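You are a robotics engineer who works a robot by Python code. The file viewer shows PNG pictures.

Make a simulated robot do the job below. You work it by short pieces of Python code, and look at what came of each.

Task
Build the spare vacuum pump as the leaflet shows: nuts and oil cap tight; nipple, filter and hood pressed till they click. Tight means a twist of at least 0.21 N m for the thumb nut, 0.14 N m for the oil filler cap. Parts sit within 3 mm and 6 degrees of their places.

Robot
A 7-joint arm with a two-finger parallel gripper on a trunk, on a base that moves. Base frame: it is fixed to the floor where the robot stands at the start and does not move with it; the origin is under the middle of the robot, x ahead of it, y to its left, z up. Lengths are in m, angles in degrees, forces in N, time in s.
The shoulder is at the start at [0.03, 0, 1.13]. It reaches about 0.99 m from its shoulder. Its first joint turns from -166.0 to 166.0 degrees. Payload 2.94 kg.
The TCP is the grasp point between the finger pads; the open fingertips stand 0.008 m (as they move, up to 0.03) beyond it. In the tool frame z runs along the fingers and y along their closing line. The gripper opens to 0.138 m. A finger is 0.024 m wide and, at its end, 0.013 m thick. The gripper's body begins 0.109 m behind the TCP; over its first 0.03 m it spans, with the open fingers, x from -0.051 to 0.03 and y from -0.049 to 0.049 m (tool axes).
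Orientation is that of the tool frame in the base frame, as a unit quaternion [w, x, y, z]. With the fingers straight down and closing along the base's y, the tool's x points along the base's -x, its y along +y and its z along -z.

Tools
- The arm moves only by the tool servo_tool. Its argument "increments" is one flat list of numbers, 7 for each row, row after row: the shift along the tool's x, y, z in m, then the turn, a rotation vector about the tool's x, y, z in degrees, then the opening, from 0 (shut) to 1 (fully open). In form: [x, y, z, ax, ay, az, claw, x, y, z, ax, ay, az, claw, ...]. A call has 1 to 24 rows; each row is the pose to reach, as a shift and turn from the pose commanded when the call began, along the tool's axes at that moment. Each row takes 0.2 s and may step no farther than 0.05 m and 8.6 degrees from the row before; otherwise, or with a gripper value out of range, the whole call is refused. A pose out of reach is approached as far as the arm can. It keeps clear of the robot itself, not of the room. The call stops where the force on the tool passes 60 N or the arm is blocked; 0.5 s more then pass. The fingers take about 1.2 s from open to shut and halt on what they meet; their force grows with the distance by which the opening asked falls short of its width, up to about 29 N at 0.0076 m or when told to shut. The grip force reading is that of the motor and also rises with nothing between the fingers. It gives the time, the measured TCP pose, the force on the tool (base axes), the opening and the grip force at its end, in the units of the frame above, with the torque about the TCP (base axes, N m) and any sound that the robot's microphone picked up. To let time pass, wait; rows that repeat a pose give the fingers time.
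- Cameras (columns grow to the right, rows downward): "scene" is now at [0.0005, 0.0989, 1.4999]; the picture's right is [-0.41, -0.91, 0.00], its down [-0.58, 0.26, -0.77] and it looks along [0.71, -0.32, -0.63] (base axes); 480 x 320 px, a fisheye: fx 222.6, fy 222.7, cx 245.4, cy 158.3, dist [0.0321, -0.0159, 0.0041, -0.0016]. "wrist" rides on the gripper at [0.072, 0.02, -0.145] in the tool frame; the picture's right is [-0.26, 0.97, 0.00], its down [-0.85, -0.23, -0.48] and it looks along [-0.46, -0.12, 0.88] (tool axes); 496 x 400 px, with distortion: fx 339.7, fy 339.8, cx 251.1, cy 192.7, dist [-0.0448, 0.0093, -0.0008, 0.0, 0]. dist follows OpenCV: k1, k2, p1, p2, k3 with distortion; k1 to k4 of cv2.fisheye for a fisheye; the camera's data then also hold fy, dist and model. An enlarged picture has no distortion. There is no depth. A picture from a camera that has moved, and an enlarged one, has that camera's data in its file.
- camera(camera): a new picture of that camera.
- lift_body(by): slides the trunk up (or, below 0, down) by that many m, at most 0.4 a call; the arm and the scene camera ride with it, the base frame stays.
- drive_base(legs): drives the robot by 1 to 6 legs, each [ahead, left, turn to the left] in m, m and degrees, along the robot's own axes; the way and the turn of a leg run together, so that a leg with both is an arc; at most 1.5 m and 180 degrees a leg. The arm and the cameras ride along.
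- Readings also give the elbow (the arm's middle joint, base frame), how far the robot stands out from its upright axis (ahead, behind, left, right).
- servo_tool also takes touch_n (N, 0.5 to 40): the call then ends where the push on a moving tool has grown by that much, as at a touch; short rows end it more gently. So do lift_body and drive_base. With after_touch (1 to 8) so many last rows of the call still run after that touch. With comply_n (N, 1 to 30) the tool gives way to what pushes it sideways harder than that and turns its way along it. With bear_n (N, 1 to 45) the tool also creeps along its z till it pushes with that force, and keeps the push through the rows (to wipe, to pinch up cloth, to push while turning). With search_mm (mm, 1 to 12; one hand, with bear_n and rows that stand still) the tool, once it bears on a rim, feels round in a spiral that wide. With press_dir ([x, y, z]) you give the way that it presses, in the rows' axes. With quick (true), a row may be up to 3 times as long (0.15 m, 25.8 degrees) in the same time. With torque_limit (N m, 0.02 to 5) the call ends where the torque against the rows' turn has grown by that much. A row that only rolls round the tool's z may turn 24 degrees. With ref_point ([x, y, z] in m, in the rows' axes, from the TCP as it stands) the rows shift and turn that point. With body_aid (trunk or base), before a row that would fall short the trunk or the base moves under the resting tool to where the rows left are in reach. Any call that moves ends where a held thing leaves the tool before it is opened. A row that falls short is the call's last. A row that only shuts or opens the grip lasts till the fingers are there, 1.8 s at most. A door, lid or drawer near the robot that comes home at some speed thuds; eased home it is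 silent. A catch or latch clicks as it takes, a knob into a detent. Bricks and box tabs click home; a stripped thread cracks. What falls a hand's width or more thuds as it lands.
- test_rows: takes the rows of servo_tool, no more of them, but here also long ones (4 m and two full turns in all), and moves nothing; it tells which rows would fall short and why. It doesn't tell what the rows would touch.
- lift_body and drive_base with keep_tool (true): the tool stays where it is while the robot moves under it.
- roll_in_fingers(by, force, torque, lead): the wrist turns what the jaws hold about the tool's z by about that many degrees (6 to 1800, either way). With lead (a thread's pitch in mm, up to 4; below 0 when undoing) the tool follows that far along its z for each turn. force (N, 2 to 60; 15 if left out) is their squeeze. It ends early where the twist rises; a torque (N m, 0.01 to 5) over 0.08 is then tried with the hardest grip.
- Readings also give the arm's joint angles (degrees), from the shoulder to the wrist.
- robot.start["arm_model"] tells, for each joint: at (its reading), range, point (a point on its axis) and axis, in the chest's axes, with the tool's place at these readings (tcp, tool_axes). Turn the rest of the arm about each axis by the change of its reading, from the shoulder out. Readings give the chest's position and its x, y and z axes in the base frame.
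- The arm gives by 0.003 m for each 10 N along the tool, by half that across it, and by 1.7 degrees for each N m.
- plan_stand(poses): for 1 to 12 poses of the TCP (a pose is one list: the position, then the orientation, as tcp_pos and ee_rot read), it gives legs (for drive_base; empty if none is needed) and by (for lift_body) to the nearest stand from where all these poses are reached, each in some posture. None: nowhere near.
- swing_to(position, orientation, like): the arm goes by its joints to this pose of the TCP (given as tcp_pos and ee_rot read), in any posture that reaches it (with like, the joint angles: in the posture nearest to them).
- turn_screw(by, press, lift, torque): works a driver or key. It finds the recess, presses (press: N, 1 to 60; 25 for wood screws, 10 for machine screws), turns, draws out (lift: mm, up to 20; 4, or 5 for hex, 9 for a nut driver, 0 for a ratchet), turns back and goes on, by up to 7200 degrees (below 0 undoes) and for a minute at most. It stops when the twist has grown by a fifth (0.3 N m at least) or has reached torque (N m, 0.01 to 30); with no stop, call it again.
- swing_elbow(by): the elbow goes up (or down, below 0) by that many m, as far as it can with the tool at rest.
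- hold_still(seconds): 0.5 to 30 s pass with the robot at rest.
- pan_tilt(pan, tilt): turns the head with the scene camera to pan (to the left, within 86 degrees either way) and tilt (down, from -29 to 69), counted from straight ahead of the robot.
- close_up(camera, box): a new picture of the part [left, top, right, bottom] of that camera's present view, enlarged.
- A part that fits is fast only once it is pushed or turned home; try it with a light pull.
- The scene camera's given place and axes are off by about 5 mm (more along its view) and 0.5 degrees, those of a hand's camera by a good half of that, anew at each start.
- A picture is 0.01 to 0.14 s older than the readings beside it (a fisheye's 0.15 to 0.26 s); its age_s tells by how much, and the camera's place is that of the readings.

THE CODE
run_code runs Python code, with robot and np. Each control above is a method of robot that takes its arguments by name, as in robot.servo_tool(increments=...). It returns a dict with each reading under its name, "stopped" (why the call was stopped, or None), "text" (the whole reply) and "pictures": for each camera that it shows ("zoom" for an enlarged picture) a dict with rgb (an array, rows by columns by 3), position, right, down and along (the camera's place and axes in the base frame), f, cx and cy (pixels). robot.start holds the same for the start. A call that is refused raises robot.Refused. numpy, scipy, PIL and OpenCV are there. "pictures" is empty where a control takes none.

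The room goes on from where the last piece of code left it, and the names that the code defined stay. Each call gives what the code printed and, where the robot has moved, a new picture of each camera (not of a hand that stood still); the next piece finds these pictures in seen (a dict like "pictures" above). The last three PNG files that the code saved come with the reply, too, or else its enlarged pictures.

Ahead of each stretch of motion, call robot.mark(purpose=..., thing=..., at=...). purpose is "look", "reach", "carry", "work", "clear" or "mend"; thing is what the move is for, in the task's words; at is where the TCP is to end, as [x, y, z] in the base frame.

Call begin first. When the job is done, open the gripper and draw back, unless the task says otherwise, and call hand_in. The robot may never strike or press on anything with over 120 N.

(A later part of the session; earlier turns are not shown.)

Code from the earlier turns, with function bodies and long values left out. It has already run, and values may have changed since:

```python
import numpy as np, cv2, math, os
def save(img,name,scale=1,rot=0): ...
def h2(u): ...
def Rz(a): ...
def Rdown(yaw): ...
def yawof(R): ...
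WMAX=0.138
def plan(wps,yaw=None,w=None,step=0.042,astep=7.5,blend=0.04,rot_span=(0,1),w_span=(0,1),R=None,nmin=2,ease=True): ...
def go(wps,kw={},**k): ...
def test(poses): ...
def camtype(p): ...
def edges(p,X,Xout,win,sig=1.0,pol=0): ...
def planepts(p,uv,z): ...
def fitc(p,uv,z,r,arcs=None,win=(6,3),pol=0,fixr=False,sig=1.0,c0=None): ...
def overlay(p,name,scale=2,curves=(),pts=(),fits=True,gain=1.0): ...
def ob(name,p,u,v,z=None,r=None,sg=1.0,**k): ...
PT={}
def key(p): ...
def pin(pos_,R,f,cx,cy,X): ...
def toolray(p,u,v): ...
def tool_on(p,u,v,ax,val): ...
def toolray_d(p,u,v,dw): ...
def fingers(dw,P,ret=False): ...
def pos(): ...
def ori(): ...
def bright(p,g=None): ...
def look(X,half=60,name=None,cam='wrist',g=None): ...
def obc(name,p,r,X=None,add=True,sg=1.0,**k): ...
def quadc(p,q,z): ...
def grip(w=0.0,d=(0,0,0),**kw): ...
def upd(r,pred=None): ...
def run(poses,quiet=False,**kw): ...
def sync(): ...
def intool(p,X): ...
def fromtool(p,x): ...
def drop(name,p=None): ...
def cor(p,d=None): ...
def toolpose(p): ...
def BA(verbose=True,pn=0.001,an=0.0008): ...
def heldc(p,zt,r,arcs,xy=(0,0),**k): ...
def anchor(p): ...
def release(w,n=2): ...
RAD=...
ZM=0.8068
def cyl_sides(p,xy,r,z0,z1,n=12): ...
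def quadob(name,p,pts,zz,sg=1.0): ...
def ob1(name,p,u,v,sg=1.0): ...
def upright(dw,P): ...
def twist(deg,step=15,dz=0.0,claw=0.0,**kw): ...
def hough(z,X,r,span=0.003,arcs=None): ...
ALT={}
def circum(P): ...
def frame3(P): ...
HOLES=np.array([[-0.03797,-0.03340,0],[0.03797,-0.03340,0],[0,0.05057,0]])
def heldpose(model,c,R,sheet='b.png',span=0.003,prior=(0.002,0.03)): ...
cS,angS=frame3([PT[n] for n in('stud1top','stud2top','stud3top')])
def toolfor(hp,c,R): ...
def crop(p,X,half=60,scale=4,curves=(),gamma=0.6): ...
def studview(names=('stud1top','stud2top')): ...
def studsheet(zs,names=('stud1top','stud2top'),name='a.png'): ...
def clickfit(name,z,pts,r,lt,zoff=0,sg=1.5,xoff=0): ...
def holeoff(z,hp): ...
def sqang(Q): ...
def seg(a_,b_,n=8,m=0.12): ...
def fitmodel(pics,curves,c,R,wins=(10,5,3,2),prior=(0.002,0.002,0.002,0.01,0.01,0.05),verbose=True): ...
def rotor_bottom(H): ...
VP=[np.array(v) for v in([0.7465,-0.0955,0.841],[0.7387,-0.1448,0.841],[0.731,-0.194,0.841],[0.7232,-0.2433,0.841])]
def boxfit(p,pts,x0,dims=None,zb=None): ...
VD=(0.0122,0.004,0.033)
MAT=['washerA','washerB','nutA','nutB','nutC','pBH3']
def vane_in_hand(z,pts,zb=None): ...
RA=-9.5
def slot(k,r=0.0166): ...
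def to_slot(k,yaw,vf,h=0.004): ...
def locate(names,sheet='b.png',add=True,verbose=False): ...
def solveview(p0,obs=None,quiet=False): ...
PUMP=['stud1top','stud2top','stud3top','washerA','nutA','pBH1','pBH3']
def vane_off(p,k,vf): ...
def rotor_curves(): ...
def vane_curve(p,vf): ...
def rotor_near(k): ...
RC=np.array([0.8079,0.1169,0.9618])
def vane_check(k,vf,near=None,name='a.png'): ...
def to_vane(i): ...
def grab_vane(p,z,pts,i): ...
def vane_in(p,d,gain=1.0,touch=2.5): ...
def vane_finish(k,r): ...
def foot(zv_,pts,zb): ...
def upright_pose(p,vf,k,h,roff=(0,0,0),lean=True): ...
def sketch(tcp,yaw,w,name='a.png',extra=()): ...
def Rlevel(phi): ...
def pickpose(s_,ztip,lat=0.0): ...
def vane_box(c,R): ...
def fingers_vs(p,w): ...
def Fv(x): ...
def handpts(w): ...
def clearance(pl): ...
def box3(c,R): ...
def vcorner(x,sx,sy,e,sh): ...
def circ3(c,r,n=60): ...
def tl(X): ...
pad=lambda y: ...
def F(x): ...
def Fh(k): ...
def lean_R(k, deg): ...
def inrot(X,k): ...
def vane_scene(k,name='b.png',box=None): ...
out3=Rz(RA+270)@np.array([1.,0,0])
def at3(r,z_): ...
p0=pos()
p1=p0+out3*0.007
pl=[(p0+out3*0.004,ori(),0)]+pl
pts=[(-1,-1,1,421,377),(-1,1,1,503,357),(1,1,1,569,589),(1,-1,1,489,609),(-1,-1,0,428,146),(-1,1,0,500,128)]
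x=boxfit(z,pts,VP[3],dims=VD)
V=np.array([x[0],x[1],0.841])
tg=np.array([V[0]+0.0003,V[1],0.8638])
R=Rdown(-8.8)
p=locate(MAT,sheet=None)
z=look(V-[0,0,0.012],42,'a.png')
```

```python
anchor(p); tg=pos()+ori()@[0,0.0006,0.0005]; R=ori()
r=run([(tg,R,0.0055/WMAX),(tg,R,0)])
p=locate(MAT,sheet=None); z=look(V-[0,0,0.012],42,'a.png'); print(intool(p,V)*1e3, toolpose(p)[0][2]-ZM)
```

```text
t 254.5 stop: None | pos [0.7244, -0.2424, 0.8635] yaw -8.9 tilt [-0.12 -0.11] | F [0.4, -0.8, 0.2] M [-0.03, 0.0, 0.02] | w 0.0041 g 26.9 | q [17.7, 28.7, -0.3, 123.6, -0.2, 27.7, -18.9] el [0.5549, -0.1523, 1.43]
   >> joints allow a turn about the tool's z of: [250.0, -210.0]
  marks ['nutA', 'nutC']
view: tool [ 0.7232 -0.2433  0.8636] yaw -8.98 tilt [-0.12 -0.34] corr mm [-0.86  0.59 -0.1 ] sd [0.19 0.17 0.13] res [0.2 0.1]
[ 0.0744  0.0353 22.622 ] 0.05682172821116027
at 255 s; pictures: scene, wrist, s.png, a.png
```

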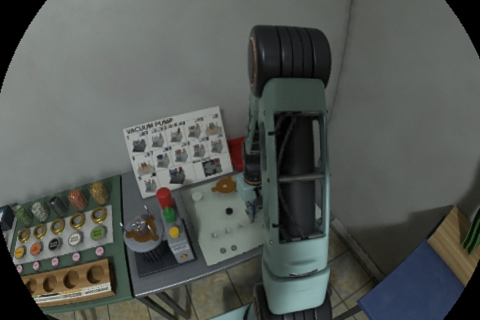

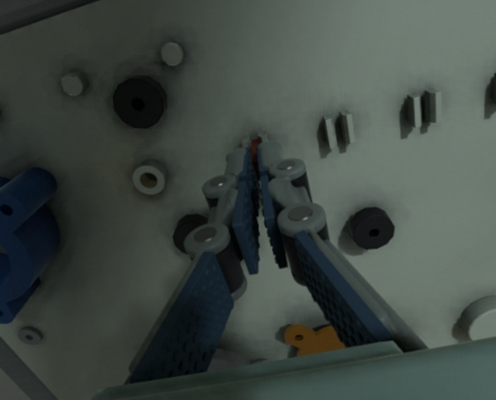

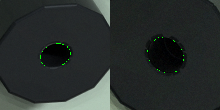

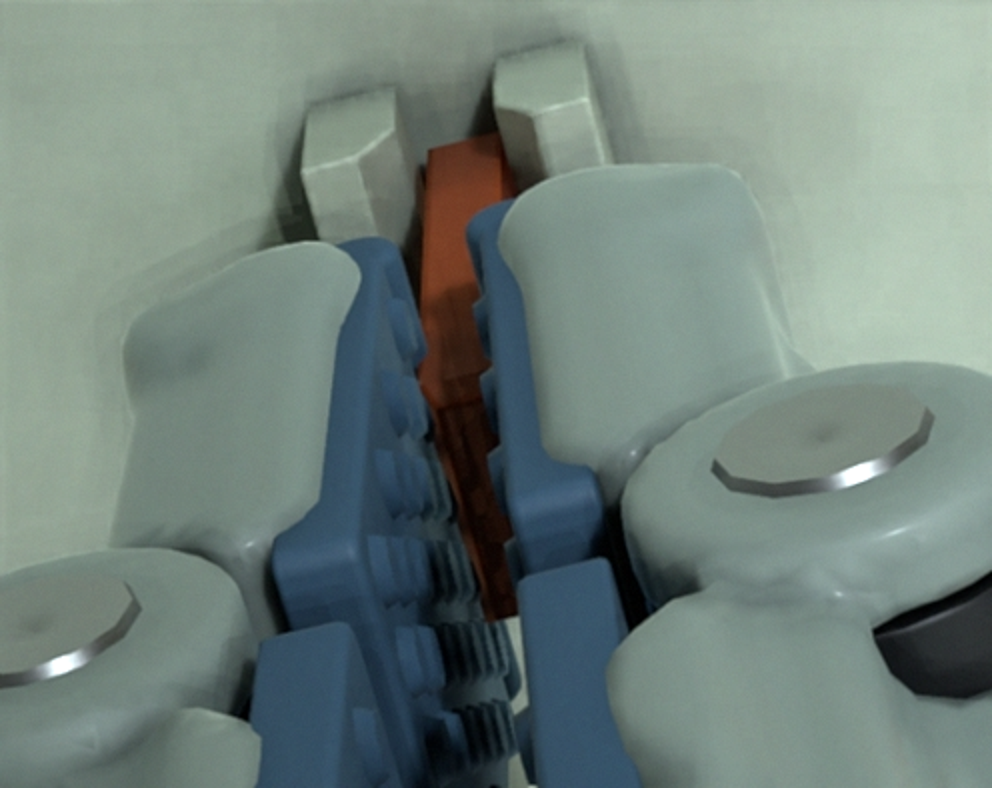

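```python
vf=vane_in_hand(z,[(-1,-1,0,429,151),(-1,1,0,499,134),(-1,-1,1,419,391)],zb=0.0565)
vf=foot(z,[(429,151),(499,134)],0.0565)
anchor(p)
Rt=lean_R(1,0.7); T1=slot(1,0.0166)+[0,0,0.004]-Rt@vf; p0=pos()
robot.mark(purpose='carry',thing='vane',at=[T1[0],T1[1],0.993])
r=go([[p0[0],p0[1],0.97],[0.76,-0.07,1.078],[T1[0],T1[1],1.075],T1],R=Rt,blend=[0.05,0.04,0.02],rot_span=(0.12,0.85))
p=locate(PUMP,sheet=None); zv_=look(slot(1)+[0,-0.008,0.002],60)
d=vane_off(p,1,vf)
h=fitmodel(zv_,rotor_near(3),RC,Rz(RA),prior=(0.002,0.002,0.0003,0.001,0.001,0.02),wins=(6,3,2),verbose=True); print('rotor seen off by mm',np.round((h['c']-RC)*1e3,2))
zv_['_fits']=[]; overlay(zv_,'a.png',gain=1.4,curves=rotor_curves()+[vane_curve(p,vf)])
zs3=vane_scene(1)
```

```text
vane foot in tool mm [-0.66  0.22] 56.5 lean deg -0.18 [-2.3  0.8 -1.   0.1  2.8 -0.8 -0.1]
foot [-0.65  0.4  56.5 ] width 3.84
t 258.7 stop: None | pos [0.8099, 0.1349, 1.0218] yaw 80.6 tilt [ 0.02 -0.73] | F [-0.1, 0.2, 0.2] M [0.04, 0.0, 0.02] | w 0.0041 g 26.3 | q [-12.8, 23.3, 26.6, 101.2, -12.7, 58.7, -46.4] el [0.5424, -0.0316, 1.4482]
   >> joints allow a turn about the tool's z of: [280.0, -160.0]
  marks ['stud1top', 'stud2top']
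view: tool [0.8107 0.1342 1.0215] yaw 80.61 tilt [ 0.01 -0.65] corr mm [ 0.19  0.04 -0.03] sd [0.15 0.15 0.17] res [0.6 0.7]
vane foot - slot (out, across, up) mm [0.94 0.43 3.18]
part at [0.808  0.1175 0.9618] yaw -9.58 lean [ 0.   -0.01] in tool mm [16.28  0.01 59.86] sd [0.09 0.08 0.3 ] [0.06 0.06 1.14] med res 0.31
rotor seen off by mm [0.1  0.57 0.01]
at 259 s; pictures: scene, wrist, s.png, a.png, b.png
```

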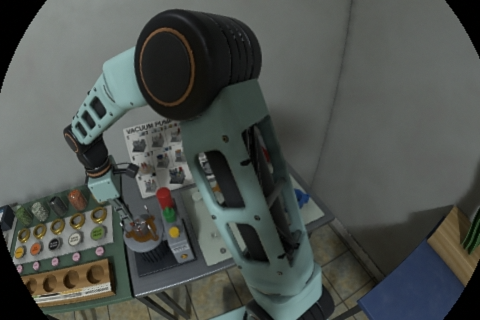

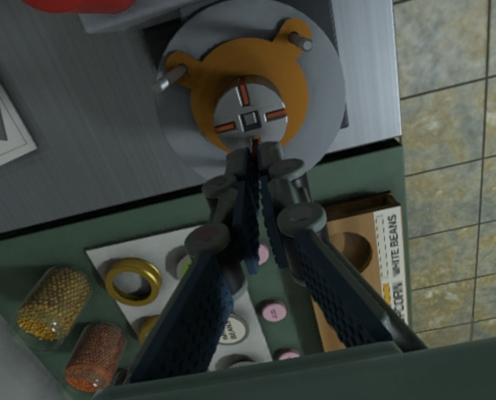

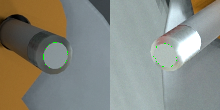

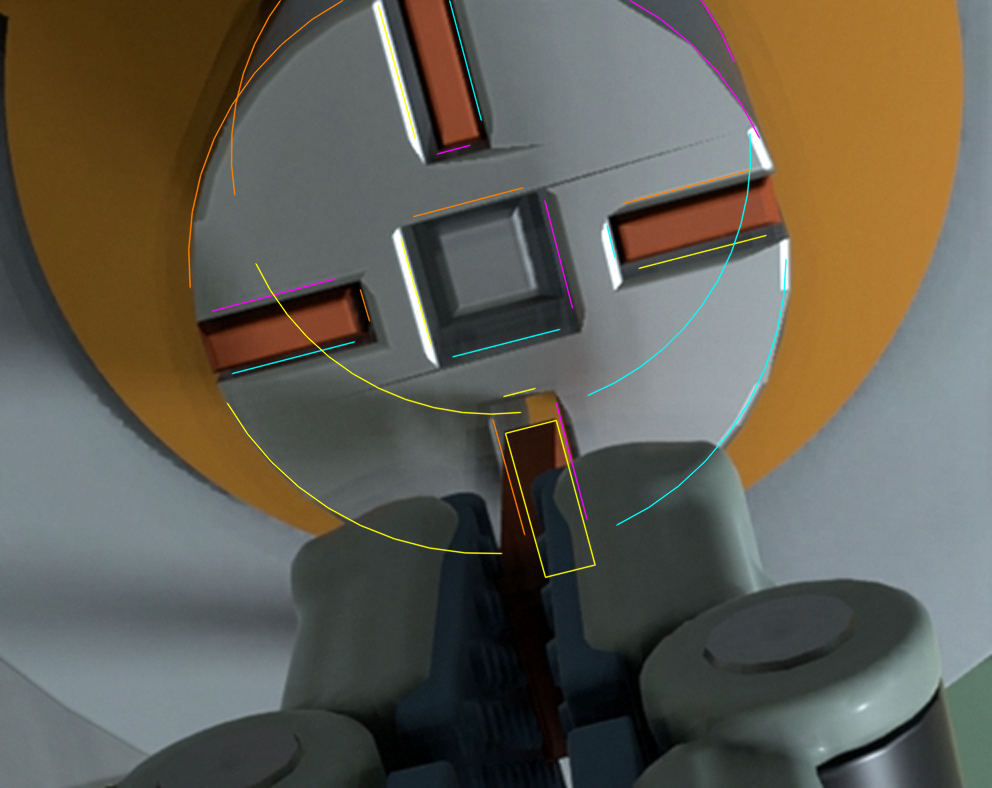

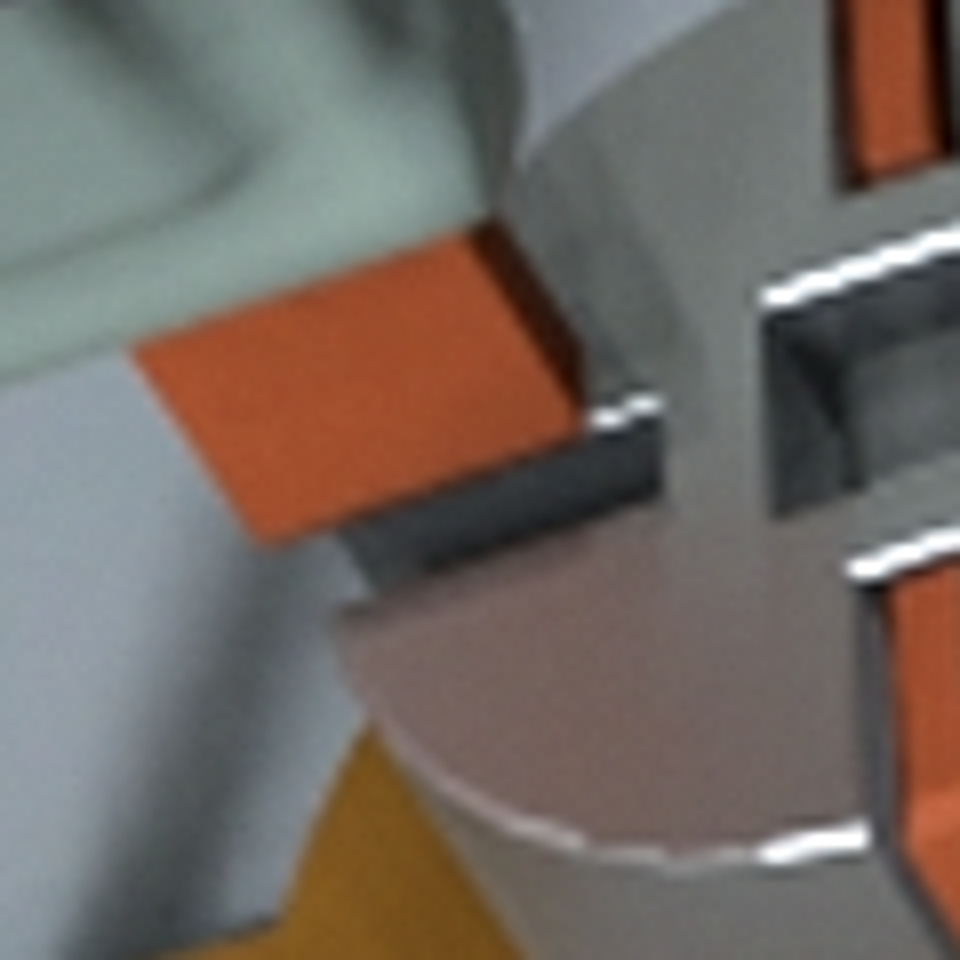

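```python
RC=RC+np.array([0.0001,0.0005,0])
anchor(p); b=pos()-Rz(RA+90)@np.array([0.0004,0.0004,0])
r=run([(b-[0,0,q],ori(),0) for q in (0.001,0.003,0.0055,0.009,0.013)],touch_n=2.5)
p,zv_,d=vane_check(1,vf)
zs3=vane_scene(1)
```

```text
t 260.1 stop: None | pos [0.8111, 0.1334, 1.0088] yaw 80.6 tilt [ 0.02 -0.73] | F [0.0, -0.4, -0.5] M [-0.03, -0.01, 0.02] | w 0.0041 g 26.6 | q [-13.0, 24.3, 26.3, 102.0, -13.3, 57.1, -46.0] el [0.5508, -0.031, 1.4446]
   >> joints allow a turn about the tool's z of: [280.0, -160.0]
  marks ['stud1top', 'stud2top']
view: tool [0.8112 0.1333 1.009 ] yaw 80.56 tilt [ 0.   -0.78] corr mm [-1.01  2.02  0.44] sd [0.14 0.14 0.15] res [0.5 0.4]
vane foot - slot (out, across, up) mm [-0.46 -0.25 -9.26]
at 260 s; pictures: scene, wrist, s.png, a.png, b.png
```

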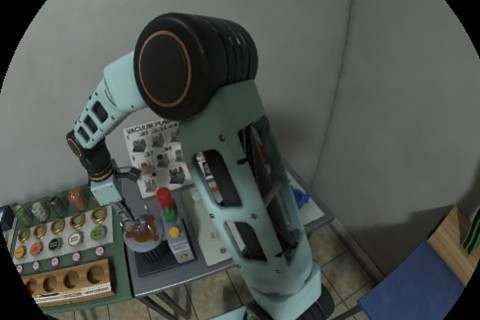

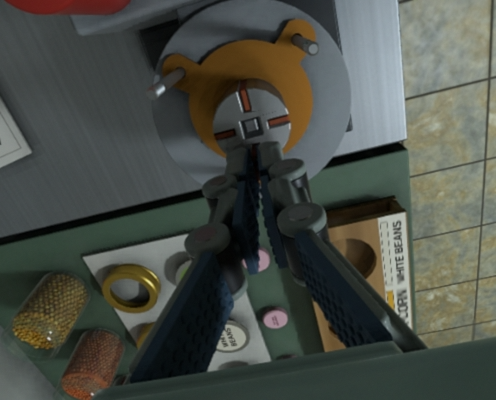

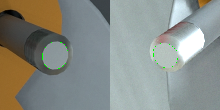

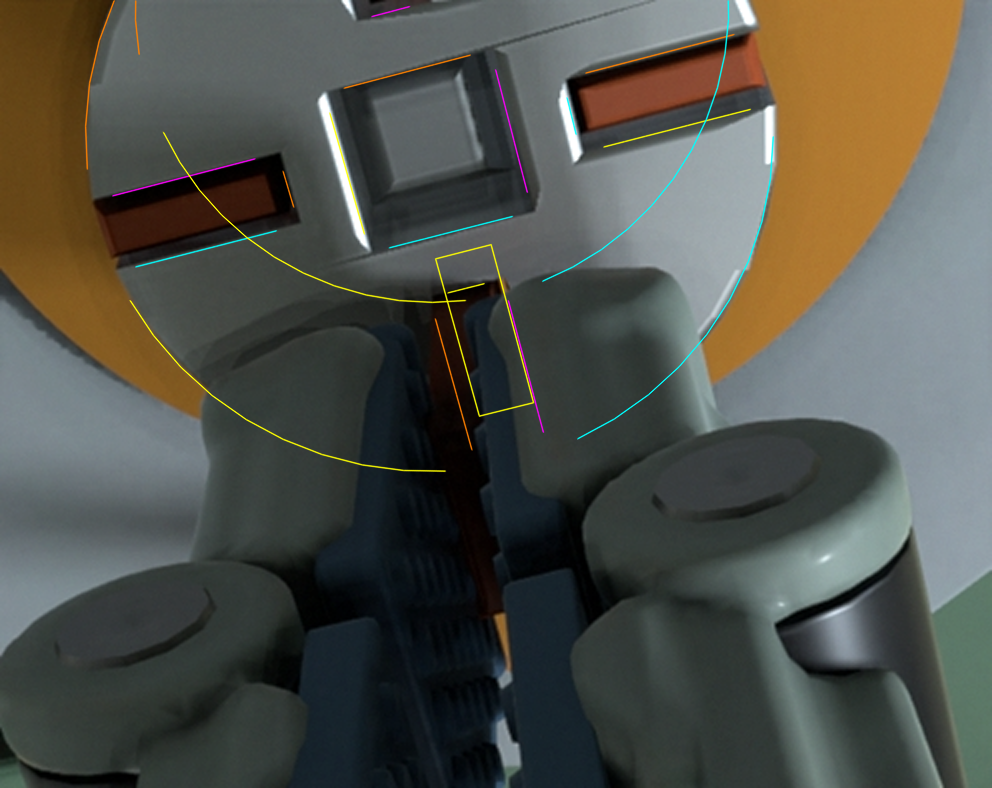

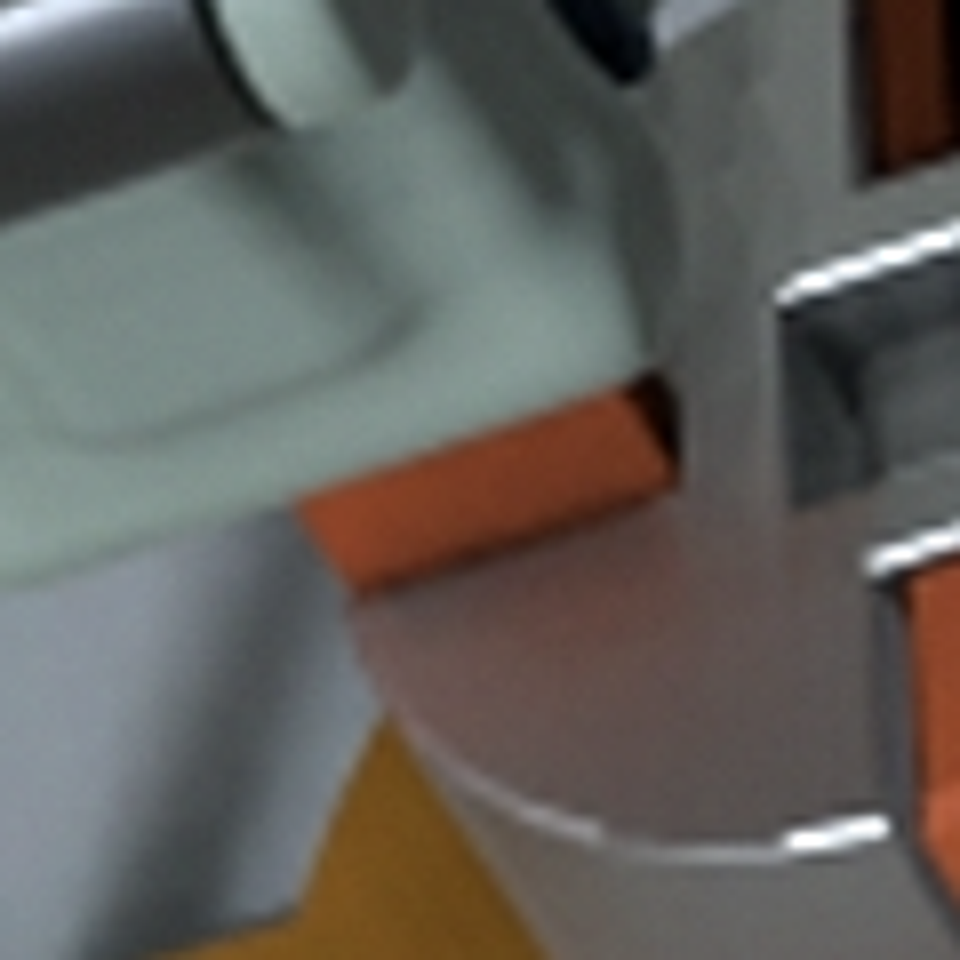

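```python
anchor(p); b=pos()+Rz(RA+90)@np.array([0.0004,0.0002,0]); zend=RC[2]+0.0314
r=run([([b[0],b[1],q],ori(),0) for q in list(np.arange(b[2]-0.003,zend+0.002,-0.0045))+[zend]],touch_n=3)
p,zv_,d=vane_check(1,vf,near=3)
zs3=vane_scene(1)
```

```text
t 261.3 stop: None | pos [0.8101, 0.1335, 0.9925] yaw 80.6 tilt [ 0.02 -0.73] | F [-1.1, 0.2, 0.0] M [0.01, -0.02, 0.02] | w 0.0041 g 26.5 | q [-13.3, 25.4, 25.9, 103.2, -14.1, 54.8, -45.4] el [0.5544, -0.0323, 1.4398]
   >> joints allow a turn about the tool's z of: [280.0, -160.0]
  marks ['stud1top', 'stud2top']
view: tool [0.8107 0.1328 0.9934] yaw 80.54 tilt [ 0.03 -0.71] corr mm [0.44 1.01 0.81] sd [0.13 0.12 0.12] res [0.2 0.2]
vane foot - slot (out, across, up) mm [ -1.03   0.15 -24.87]
rotor seen off by mm [0. 0. 0.]
at 261 s; pictures: scene, wrist, s.png, a.png, b.png
```

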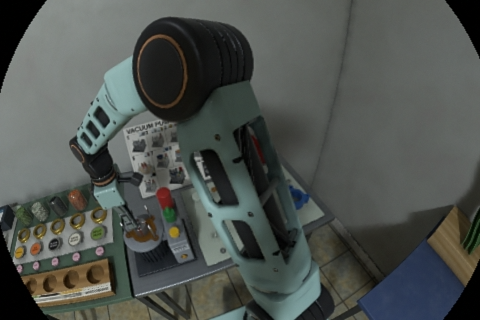

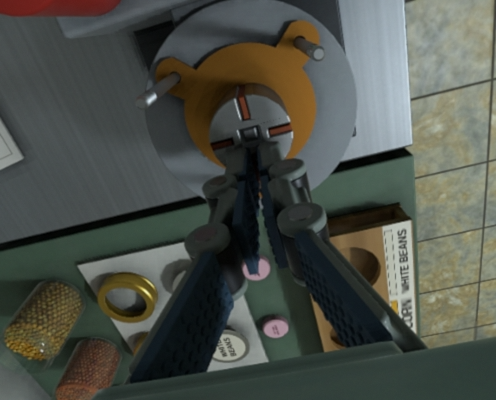

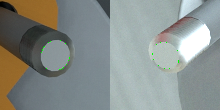

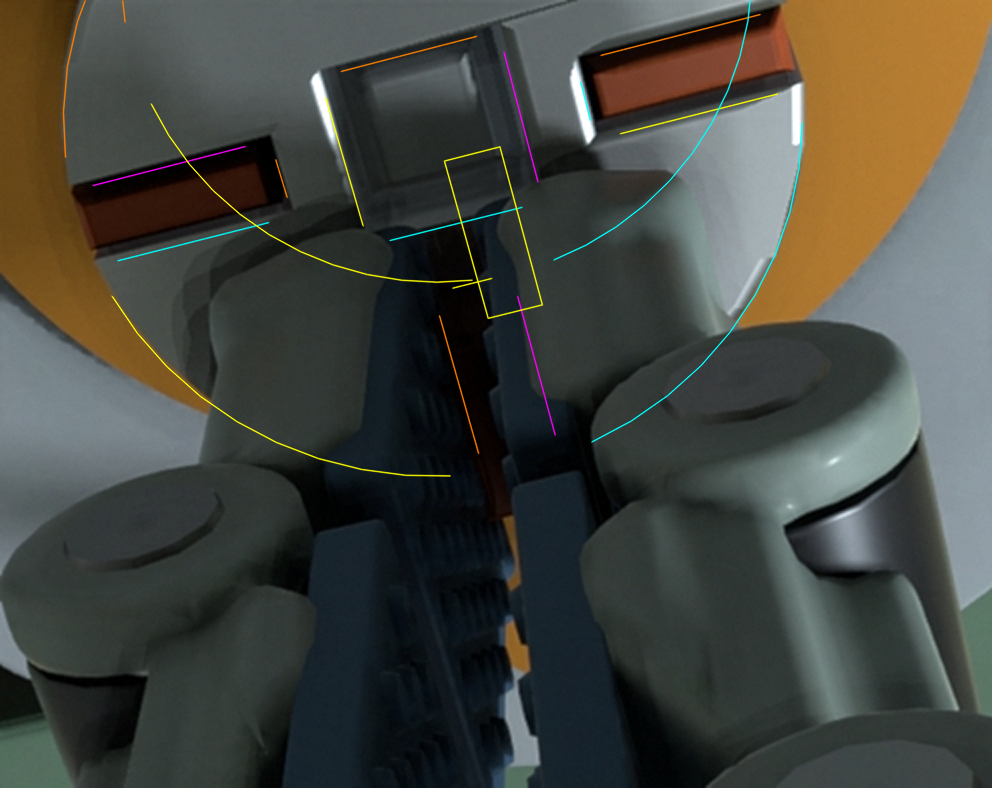

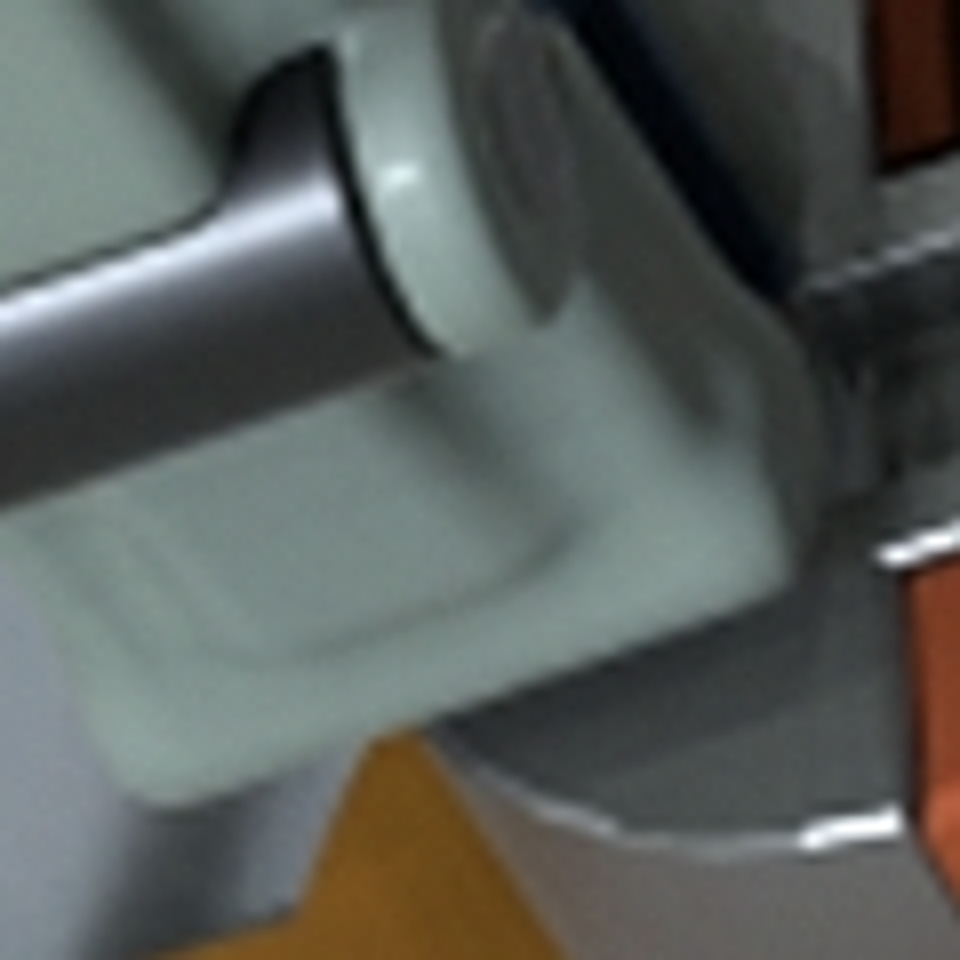

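```python
print(np.round(tool_on(zv_,h2(505),h2(517),2,0.0235)*1e3,2), np.round(tool_on(z,h2(503),h2(618),2,0.0235)*1e3,2))
anchor(p); b=pos()+Rz(RA+90)@np.array([0.0011,0,0])
r=run([(b,ori(),0)])
p,zv_,d=vane_check(1,vf)
```

```text
[-6.74 -0.99 23.5 ] [-6.67 -1.2  23.5 ]
t 261.8 stop: None | pos [0.8089, 0.1336, 0.9936] yaw 80.5 tilt [-0.07 -0.81] | F [1.1, 0.3, -0.6] M [-0.05, -0.01, 0.01] | w 0.0041 g 27.1 | q [-13.5, 25.5, 25.9, 103.1, -14.1, 54.9, -45.1] el [0.5544, -0.0323, 1.4398]
   >> joints allow a turn about the tool's z of: [280.0, -160.0]
  marks ['stud1top', 'stud2top']
view: tool [0.8106 0.1338 0.9929] yaw 80.54 tilt [ 0.07 -0.81] corr mm [-1.12 -1.22 -0.05] sd [0.13 0.12 0.12] res [0.6 0.7]
vane foot - slot (out, across, up) mm [ -0.12   0.32 -25.43]
at 262 s; pictures: scene, wrist, s.png, a.png
```

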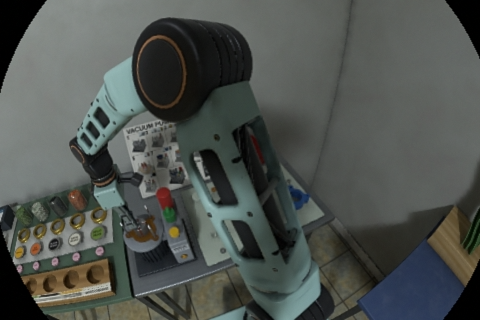

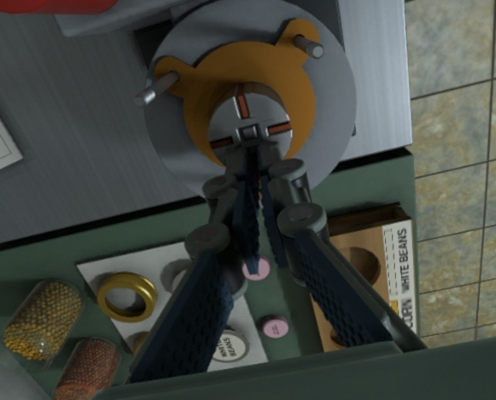

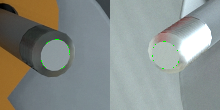

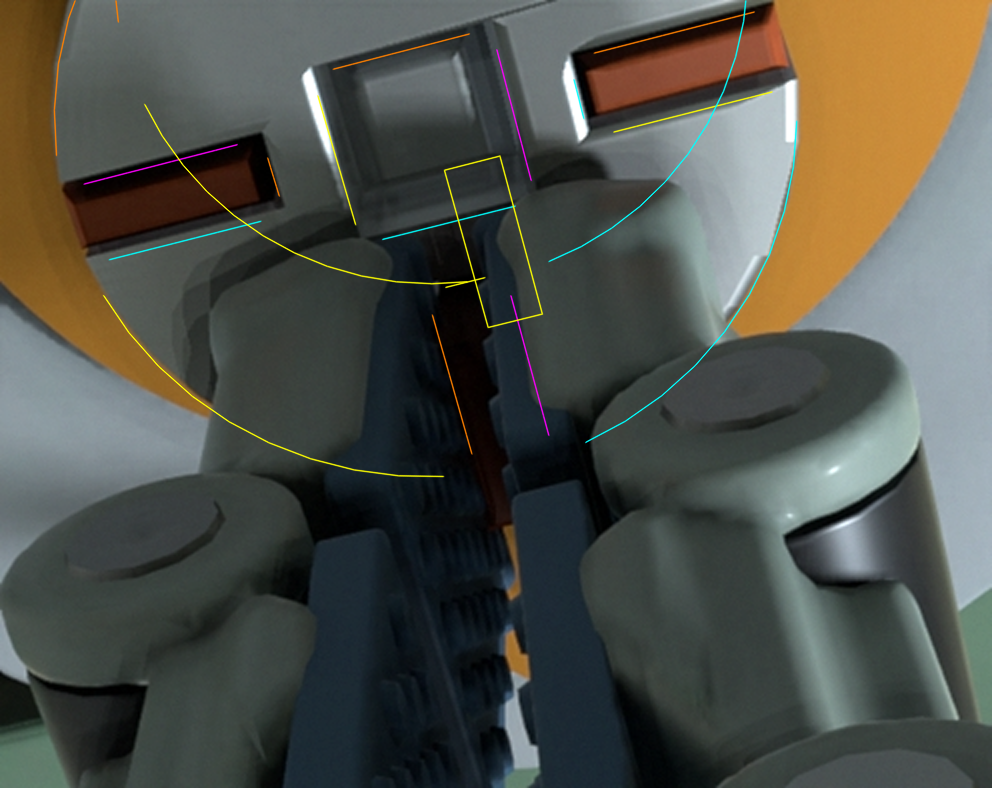

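```python
anchor(p); robot.mark(purpose='clear',thing='vane',at=list(pos()+[0,0,0.05])); r=grip(0.011)
z=look(slot(1)-[0,0.006,0.002],50,'a.png')
zs3=look(slot(1)+[0,0,0.002],18,'b.png',cam='scene')
```

```text
t 262.4 stop: None | pos [0.8088, 0.1336, 0.9937] yaw 80.5 tilt [ 0.09 -0.82] | F [-0.1, -0.2, 0.7] M [0.0, 0.01, 0.0] | w 0.011 g 0.1 | q [-13.5, 25.5, 25.9, 103.1, -14.1, 54.8, -45.1] el [0.5544, -0.0323, 1.4398]
   >> mean force: [0.2, 0.01, -0.11]
   >> joints allow a turn about the tool's z of: [280.0, -160.0]
at 262 s; pictures: scene, wrist, a.png, b.png
```

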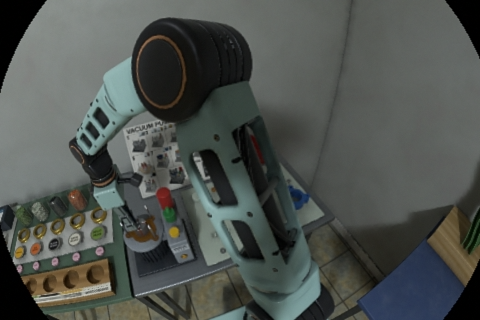

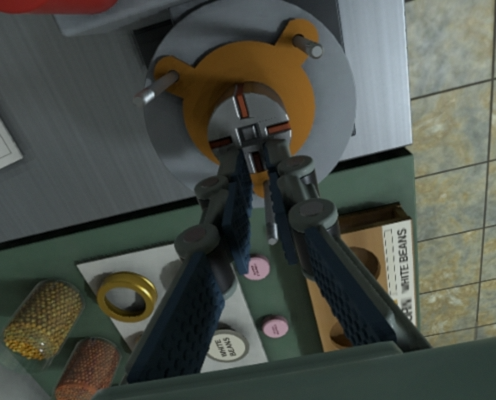

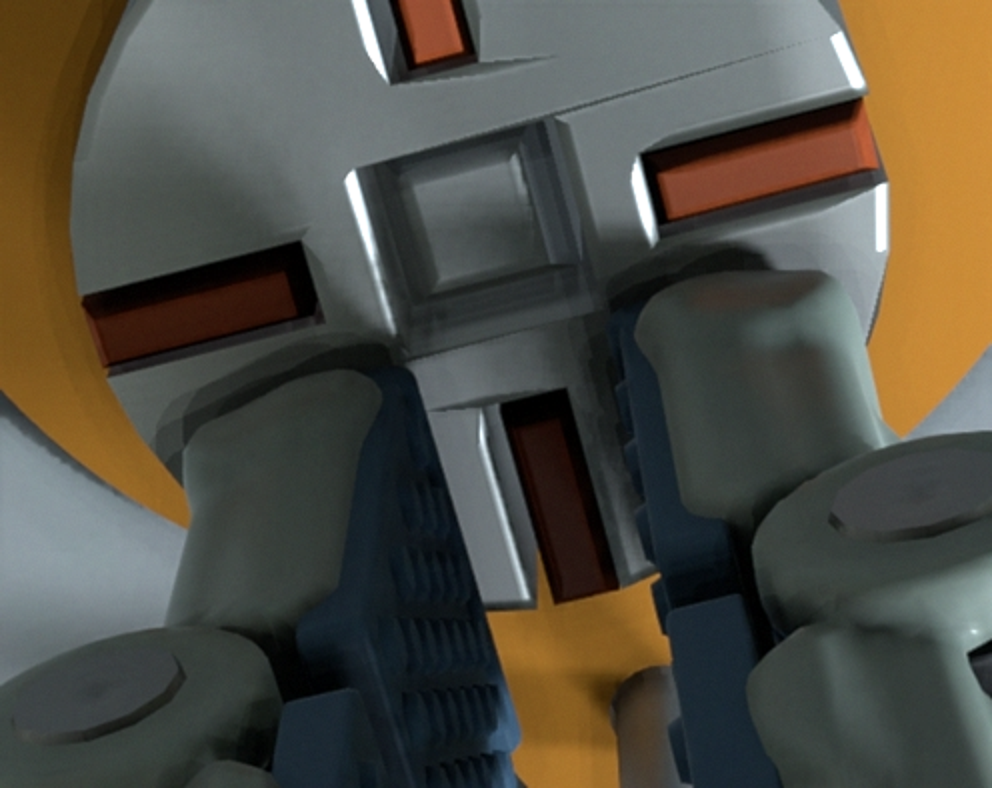

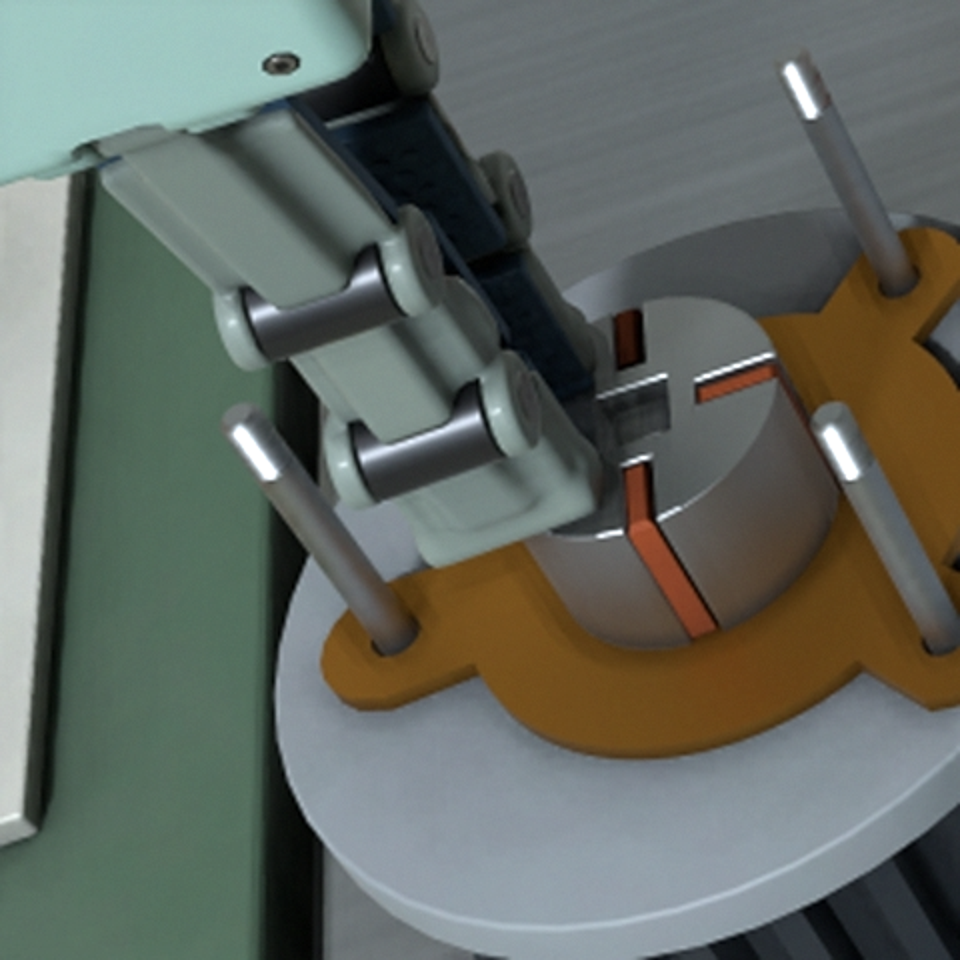

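```python
print(HOLES); print({k:np.round(v,4) for k,v in PT.items()}); print(RAD); print(ALT)
zs3=look(np.array([0.7026,-0.4345,0.83]),24,'b.png',cam='scene')
```

```text
[[-0.038  -0.0334  0.    ]
 [ 0.038  -0.0334  0.    ]
 [ 0.      0.0506  0.    ]]
{'washerC': array([ 0.8027, -0.4972,  0.8107]), 'filterTop': array([ 0.837 , -0.4443,  0.8555]), 'rotorTop': array([ 0.8991, -0.483 ,  0.8416]), 'coverH1': array([ 0.8584, -0.392 ,  0.8306]), 'coverH2': array([ 0.9335, -0.4038,  0.8306]), 'coverH3': array([ 0.909 , -0.315 ,  0.8305]), 'hoodTop': array([ 0.8163, -0.3193,  0.8708]), 'pBH1': array([ 0.8773, -0.2742,  0.8245]), 'pBH2': array([ 0.9524, -0.2859,  0.8244]), 'pBC': array([ 0.9204, -0.2444,  0.8244]), 'ringH3': array([ 0.7493, -0.4542,  0.8428]), 'matFL': array([ 0.6564, -0.021 ,  0.8052]), 'matFR': array([ 0.5826, -0.4948,  0.8052]), 'matBL': array([ 1.0065, -0.0755,  0.8052]), 'washerA': array([ 0.6777, -0.0917,  0.8108]), 'washerB': array([ 0.6665, -0.1283,  0.8108]), 'brassTop': array([ 0.6736, -0.1813,  0.836 ]), 'nutA': array([ 0.8034, -0.1946,  0.8227]), 'nutB': array([ 0.76  , -0.3061,  0.8227]), 'nutC': array([ 0.6684, -0.2907,  0.8229]), 'capTop': array([ 0.7119, -0.3125,  0.8317]), 'nippleTop': array([ 0.8381, -0.1013,  0.8561]), 'pAC': array([ 0.9392, -0.1243,  0.8244]), 'ringH1': array([ 0.687 , -0.3865,  0.8428]), 'ringH2': array([ 0.6771, -0.4782,  0.8428]), 'oilport': array([0.73  , 0.0281, 0.9507]), 'inport': array([0.7913, 0.0179, 0.9589]), 'stud1top': array([0.7645, 0.0875, 0.9937]), 'stud1bot': array([0.7647, 0.0877, 0.9239]), 'stud2bot': array([0.8398, 0.0749, 0.9239]), 'stud3bot': array([0.8158, 0.1641, 0.9238]), 'shaftTop': array([0.8078, 0.117 , 0.9589]), 'stud2top': array([0.8396, 0.0749, 0.994 ]), 'collar': array([0.8503, 0.0081, 0.9449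]), 'pBH3': array([ 0.9279, -0.1971,  0.8243]), 'pAH1': array([ 0.8961, -0.154 ,  0.8245]), 'pAH2': array([ 0.9713, -0.1657,  0.8243]), 'pAH3': array([ 0.9467, -0.0769,  0.8243]), 'stud3top': array([0.8159, 0.1641, 0.9939]), 'shMM': array([0.8025, 0.1133, 0.9553]), 'shMP': array([0.804 , 0.1228, 0.9554]), 'shPP': array([0.8139, 0.1211, 0.9555]), 'shPM': array([0.8123, 0.1114, 0.9554])}
{'oilport': 0.0053, 'inport': 0.0084, 'stud1top': 0.00198, 'stud2top': 0.00198, 'stud3top': 0.00198, 'washerA': 0.0035, 'washerB': 0.0035, 'washerC': 0.0035, 'nutA': 0.0033, 'nutB': 0.0033, 'nutC': 0.0033, 'ringH1': 0.00375, 'ringH2': 0.00375, 'ringH3': 0.00375, 'coverH1': 0.00375, 'coverH2': 0.00375, 'coverH3': 0.00375, 'pBH1': 0.00375, 'pBH2': 0.00375, 'pBH3': 0.00375, 'pBC': 0.0085}
{'inportO': ('inport', 0.01365)}
at 262 s; pictures: b.png
```

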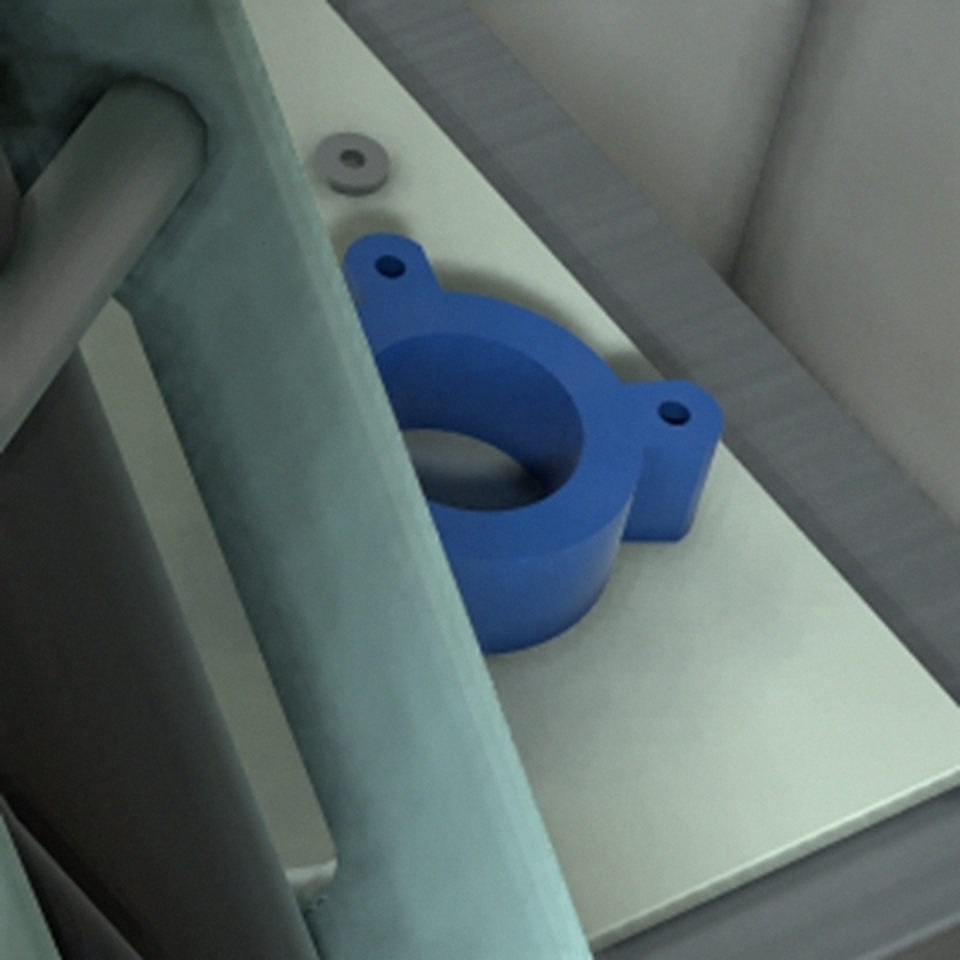

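```python
cR,aR=frame3([PT[n] for n in ('ringH2','ringH3','ringH1')]); print(cR,aR)
G_=cR+Rz(aR)@[0,-0.001,0]; G_[2]=0.850
p0=pos()
pl=plan([[p0[0],p0[1],1.065],[0.76,-0.10,1.06],[G_[0],G_[1],0.95],G_],yaw=aR+90,w=0.104,w_span=(0.15,0.7),rot_span=(0.15,0.8),blend=[0.022,0.06,0.04])
print(len(pl)); test(pl)
```

```text
[ 0.7027 -0.4345  0.8428] 18.235243128693256
20
every row is in reach
at 262 s; pictures: scene, wrist
```

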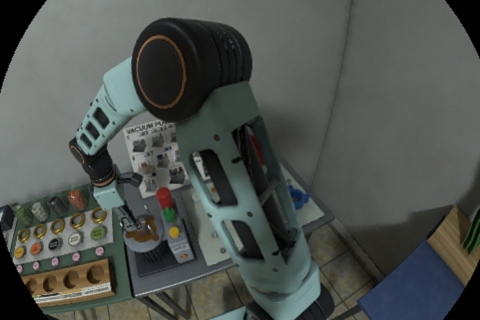

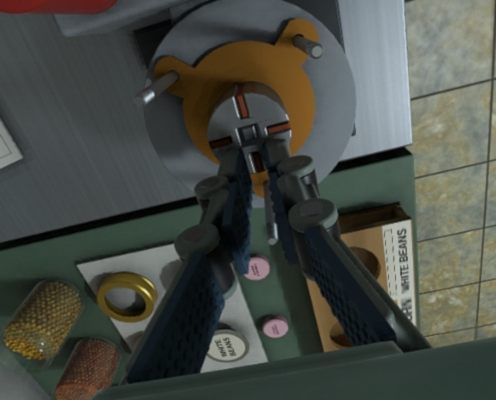

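```python
robot.mark(purpose='reach',thing='ring',at=list(G_))
r=run(pl)
RINGH=['ringH2','ringH3','ringH1']
p=locate(RINGH+['washerC','nutB','nutC'],sheet='b.png'); print(intool(p,cR)*1e3)
```

```text
t 266.9 stop: None | pos [0.7051, -0.4344, 0.8504] yaw 108.4 tilt [-0.03  0.16] | F [0.6, 0.5, -0.4] M [-0.01, 0.0, 0.01] | w 0.1043 g 0.0 | q [44.8, 41.2, 7.6, 101.4, -7.9, 38.0, -151.3] el [0.5283, -0.2681, 1.3749]
   >> joints allow a turn about the tool's z of: [360.0, -60.0]
  marks ['ringH2', 'ringH3', 'ringH1', 'washerC', 'nutB', 'nutC']
view: tool [ 0.7049 -0.4352  0.85  ] yaw 108.56 tilt [-0.06  0.42] corr mm [-0.03 -0.59  0.48] sd [0.16 0.12 0.08] res [1.2 1.1 0.7 1.2 0.7 2.1]
[-1.2236  1.8301  7.1424]
at 267 s; pictures: scene, wrist, b.png
```

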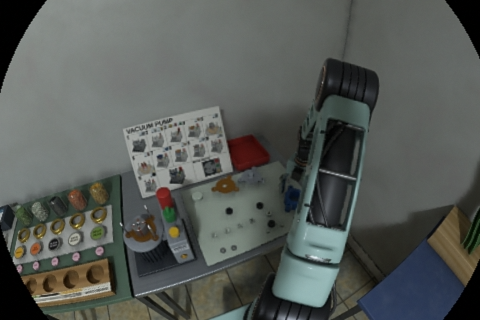

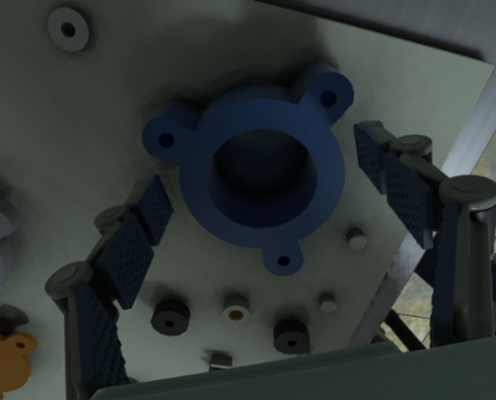

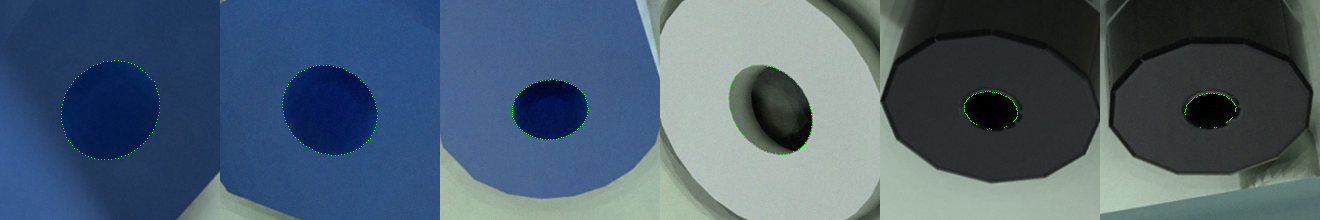

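```python
z=look(cR,110)
f1=fitc(z,None,cR[2],0.0273,c0=cR+Rz(aR)@[0,-0.001,0]); f2=fitc(z,None,cR[2],0.041,c0=cR+Rz(aR)@[0,-0.001,0],arcs=[(aR-25,aR+65),(aR+115,aR+205),(aR+240,aR+300)])
for f in (f1,f2): print(np.round(Rz(-aR)@(f['c']-cR)*1e3,2),f['r']*2e3,f['res'])
anchor(p); tg=f2['c'].copy(); tg[2]=0.850
r=run([(tg,Rdown(aR+90),0.090/WMAX),(tg,Rdown(aR+90),0)])
p=locate(['washerC','nutB','nutC'],sheet=None)
MRING=[(h,0.00375) for h in HOLES]
hp=heldpose(MRING,cR,Rz(aR))
```

```text
[ 0.04 -0.97  0.  ] 54.579941733144345 0.03244832074801834
[ 0.02 -0.98  0.  ] 81.87056539755291 0.05297553037169442
t 268.0 stop: None | pos [0.7025, -0.4357, 0.849] yaw 108.4 tilt [0.07 0.09] | F [2.0, 0.2, -0.6] M [-0.12, 0.24, 0.07] | w 0.0822 g 28.9 | q [45.0, 41.2, 7.6, 101.6, -8.0, 37.7, -151.5] el [0.5279, -0.2681, 1.378]
   >> joints allow a turn about the tool's z of: [360.0, -60.0]
  marks ['washerC', 'nutB', 'nutC']
view: tool [ 0.703  -0.4358  0.85  ] yaw 108.50 tilt [0.11 0.21] corr mm [-0.41 -1.08  0.43] sd [0.19 0.21 0.1 ] res [0.2 2.4 1.5]
   hole d 7.53 inl 1.00 sc 1.00 
   hole d 7.52 inl 1.00 sc 1.00 
   hole d 7.47 inl 1.00 sc 1.00 
part at [ 0.7025 -0.4344  0.8431] yaw 18.16 lean [-0.16  0.14] in tool mm [-1.47  0.02  6.92] sd [0.03 0.04 0.1 ] [0.15 0.29 0.06] res [-0.  0.  0. -0.  0.  0.]
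at 268 s; pictures: scene, wrist, s.png, b.png
```

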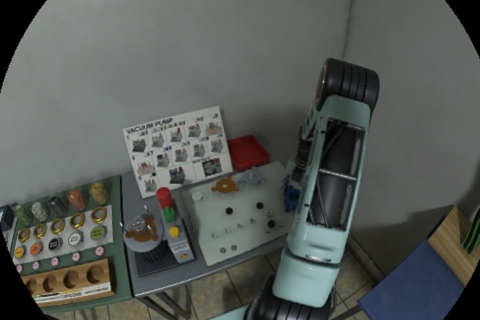

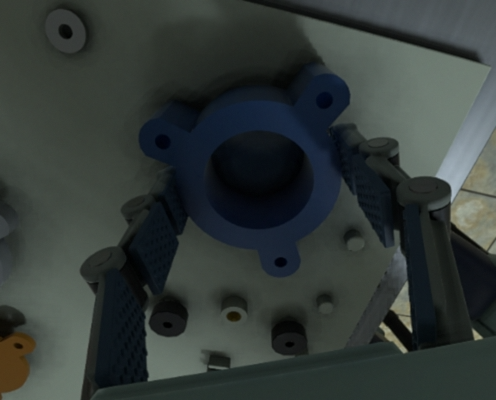

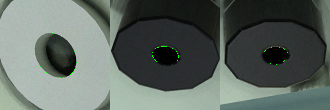

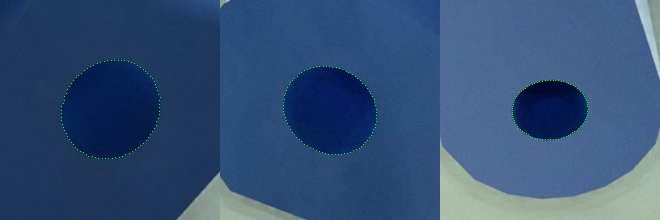

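```python
anchor(p); p0=pos()
HR=0.036
T,Rt=toolfor(hp,cS+[0,0,HR+0.006],Rz(angS)); Rt=Rdown(yawof(Rt)); T=cS+[0,0,HR+0.006]-Rt@hp['ct']; print(T,yawof(Rt))
robot.mark(purpose='carry',thing='ring',at=[T[0],T[1],0.970])
r=go([[p0[0],p0[1],0.98],[0.765,-0.15,1.08],[T[0],T[1],1.078],T],R=Rt,blend=[0.06,0.05,0.018],rot_span=(0.12,0.85))
p=sync(); save(bright(p,None),'a.png',2)
zs3=look(cS+[0,0,-0.005],24,'b.png',cam='scene')
```

```text
[0.8074 0.1126 1.0428] 80.90879134236047
t 272.3 stop: None | pos [0.8068, 0.1151, 1.0413] yaw 81.0 tilt [-0.16  0.01] | F [0.7, 0.4, -9.1] M [-0.02, 0.02, 0.02] | w 0.0822 g 28.4 | q [-7.3, 20.3, 29.7, 102.0, -11.3, 60.7, -50.0] el [0.5278, -0.0463, 1.4548]
   >> joints allow a turn about the tool's z of: [240.0, -160.0]
at 272 s; pictures: scene, wrist, a.png, b.png
```

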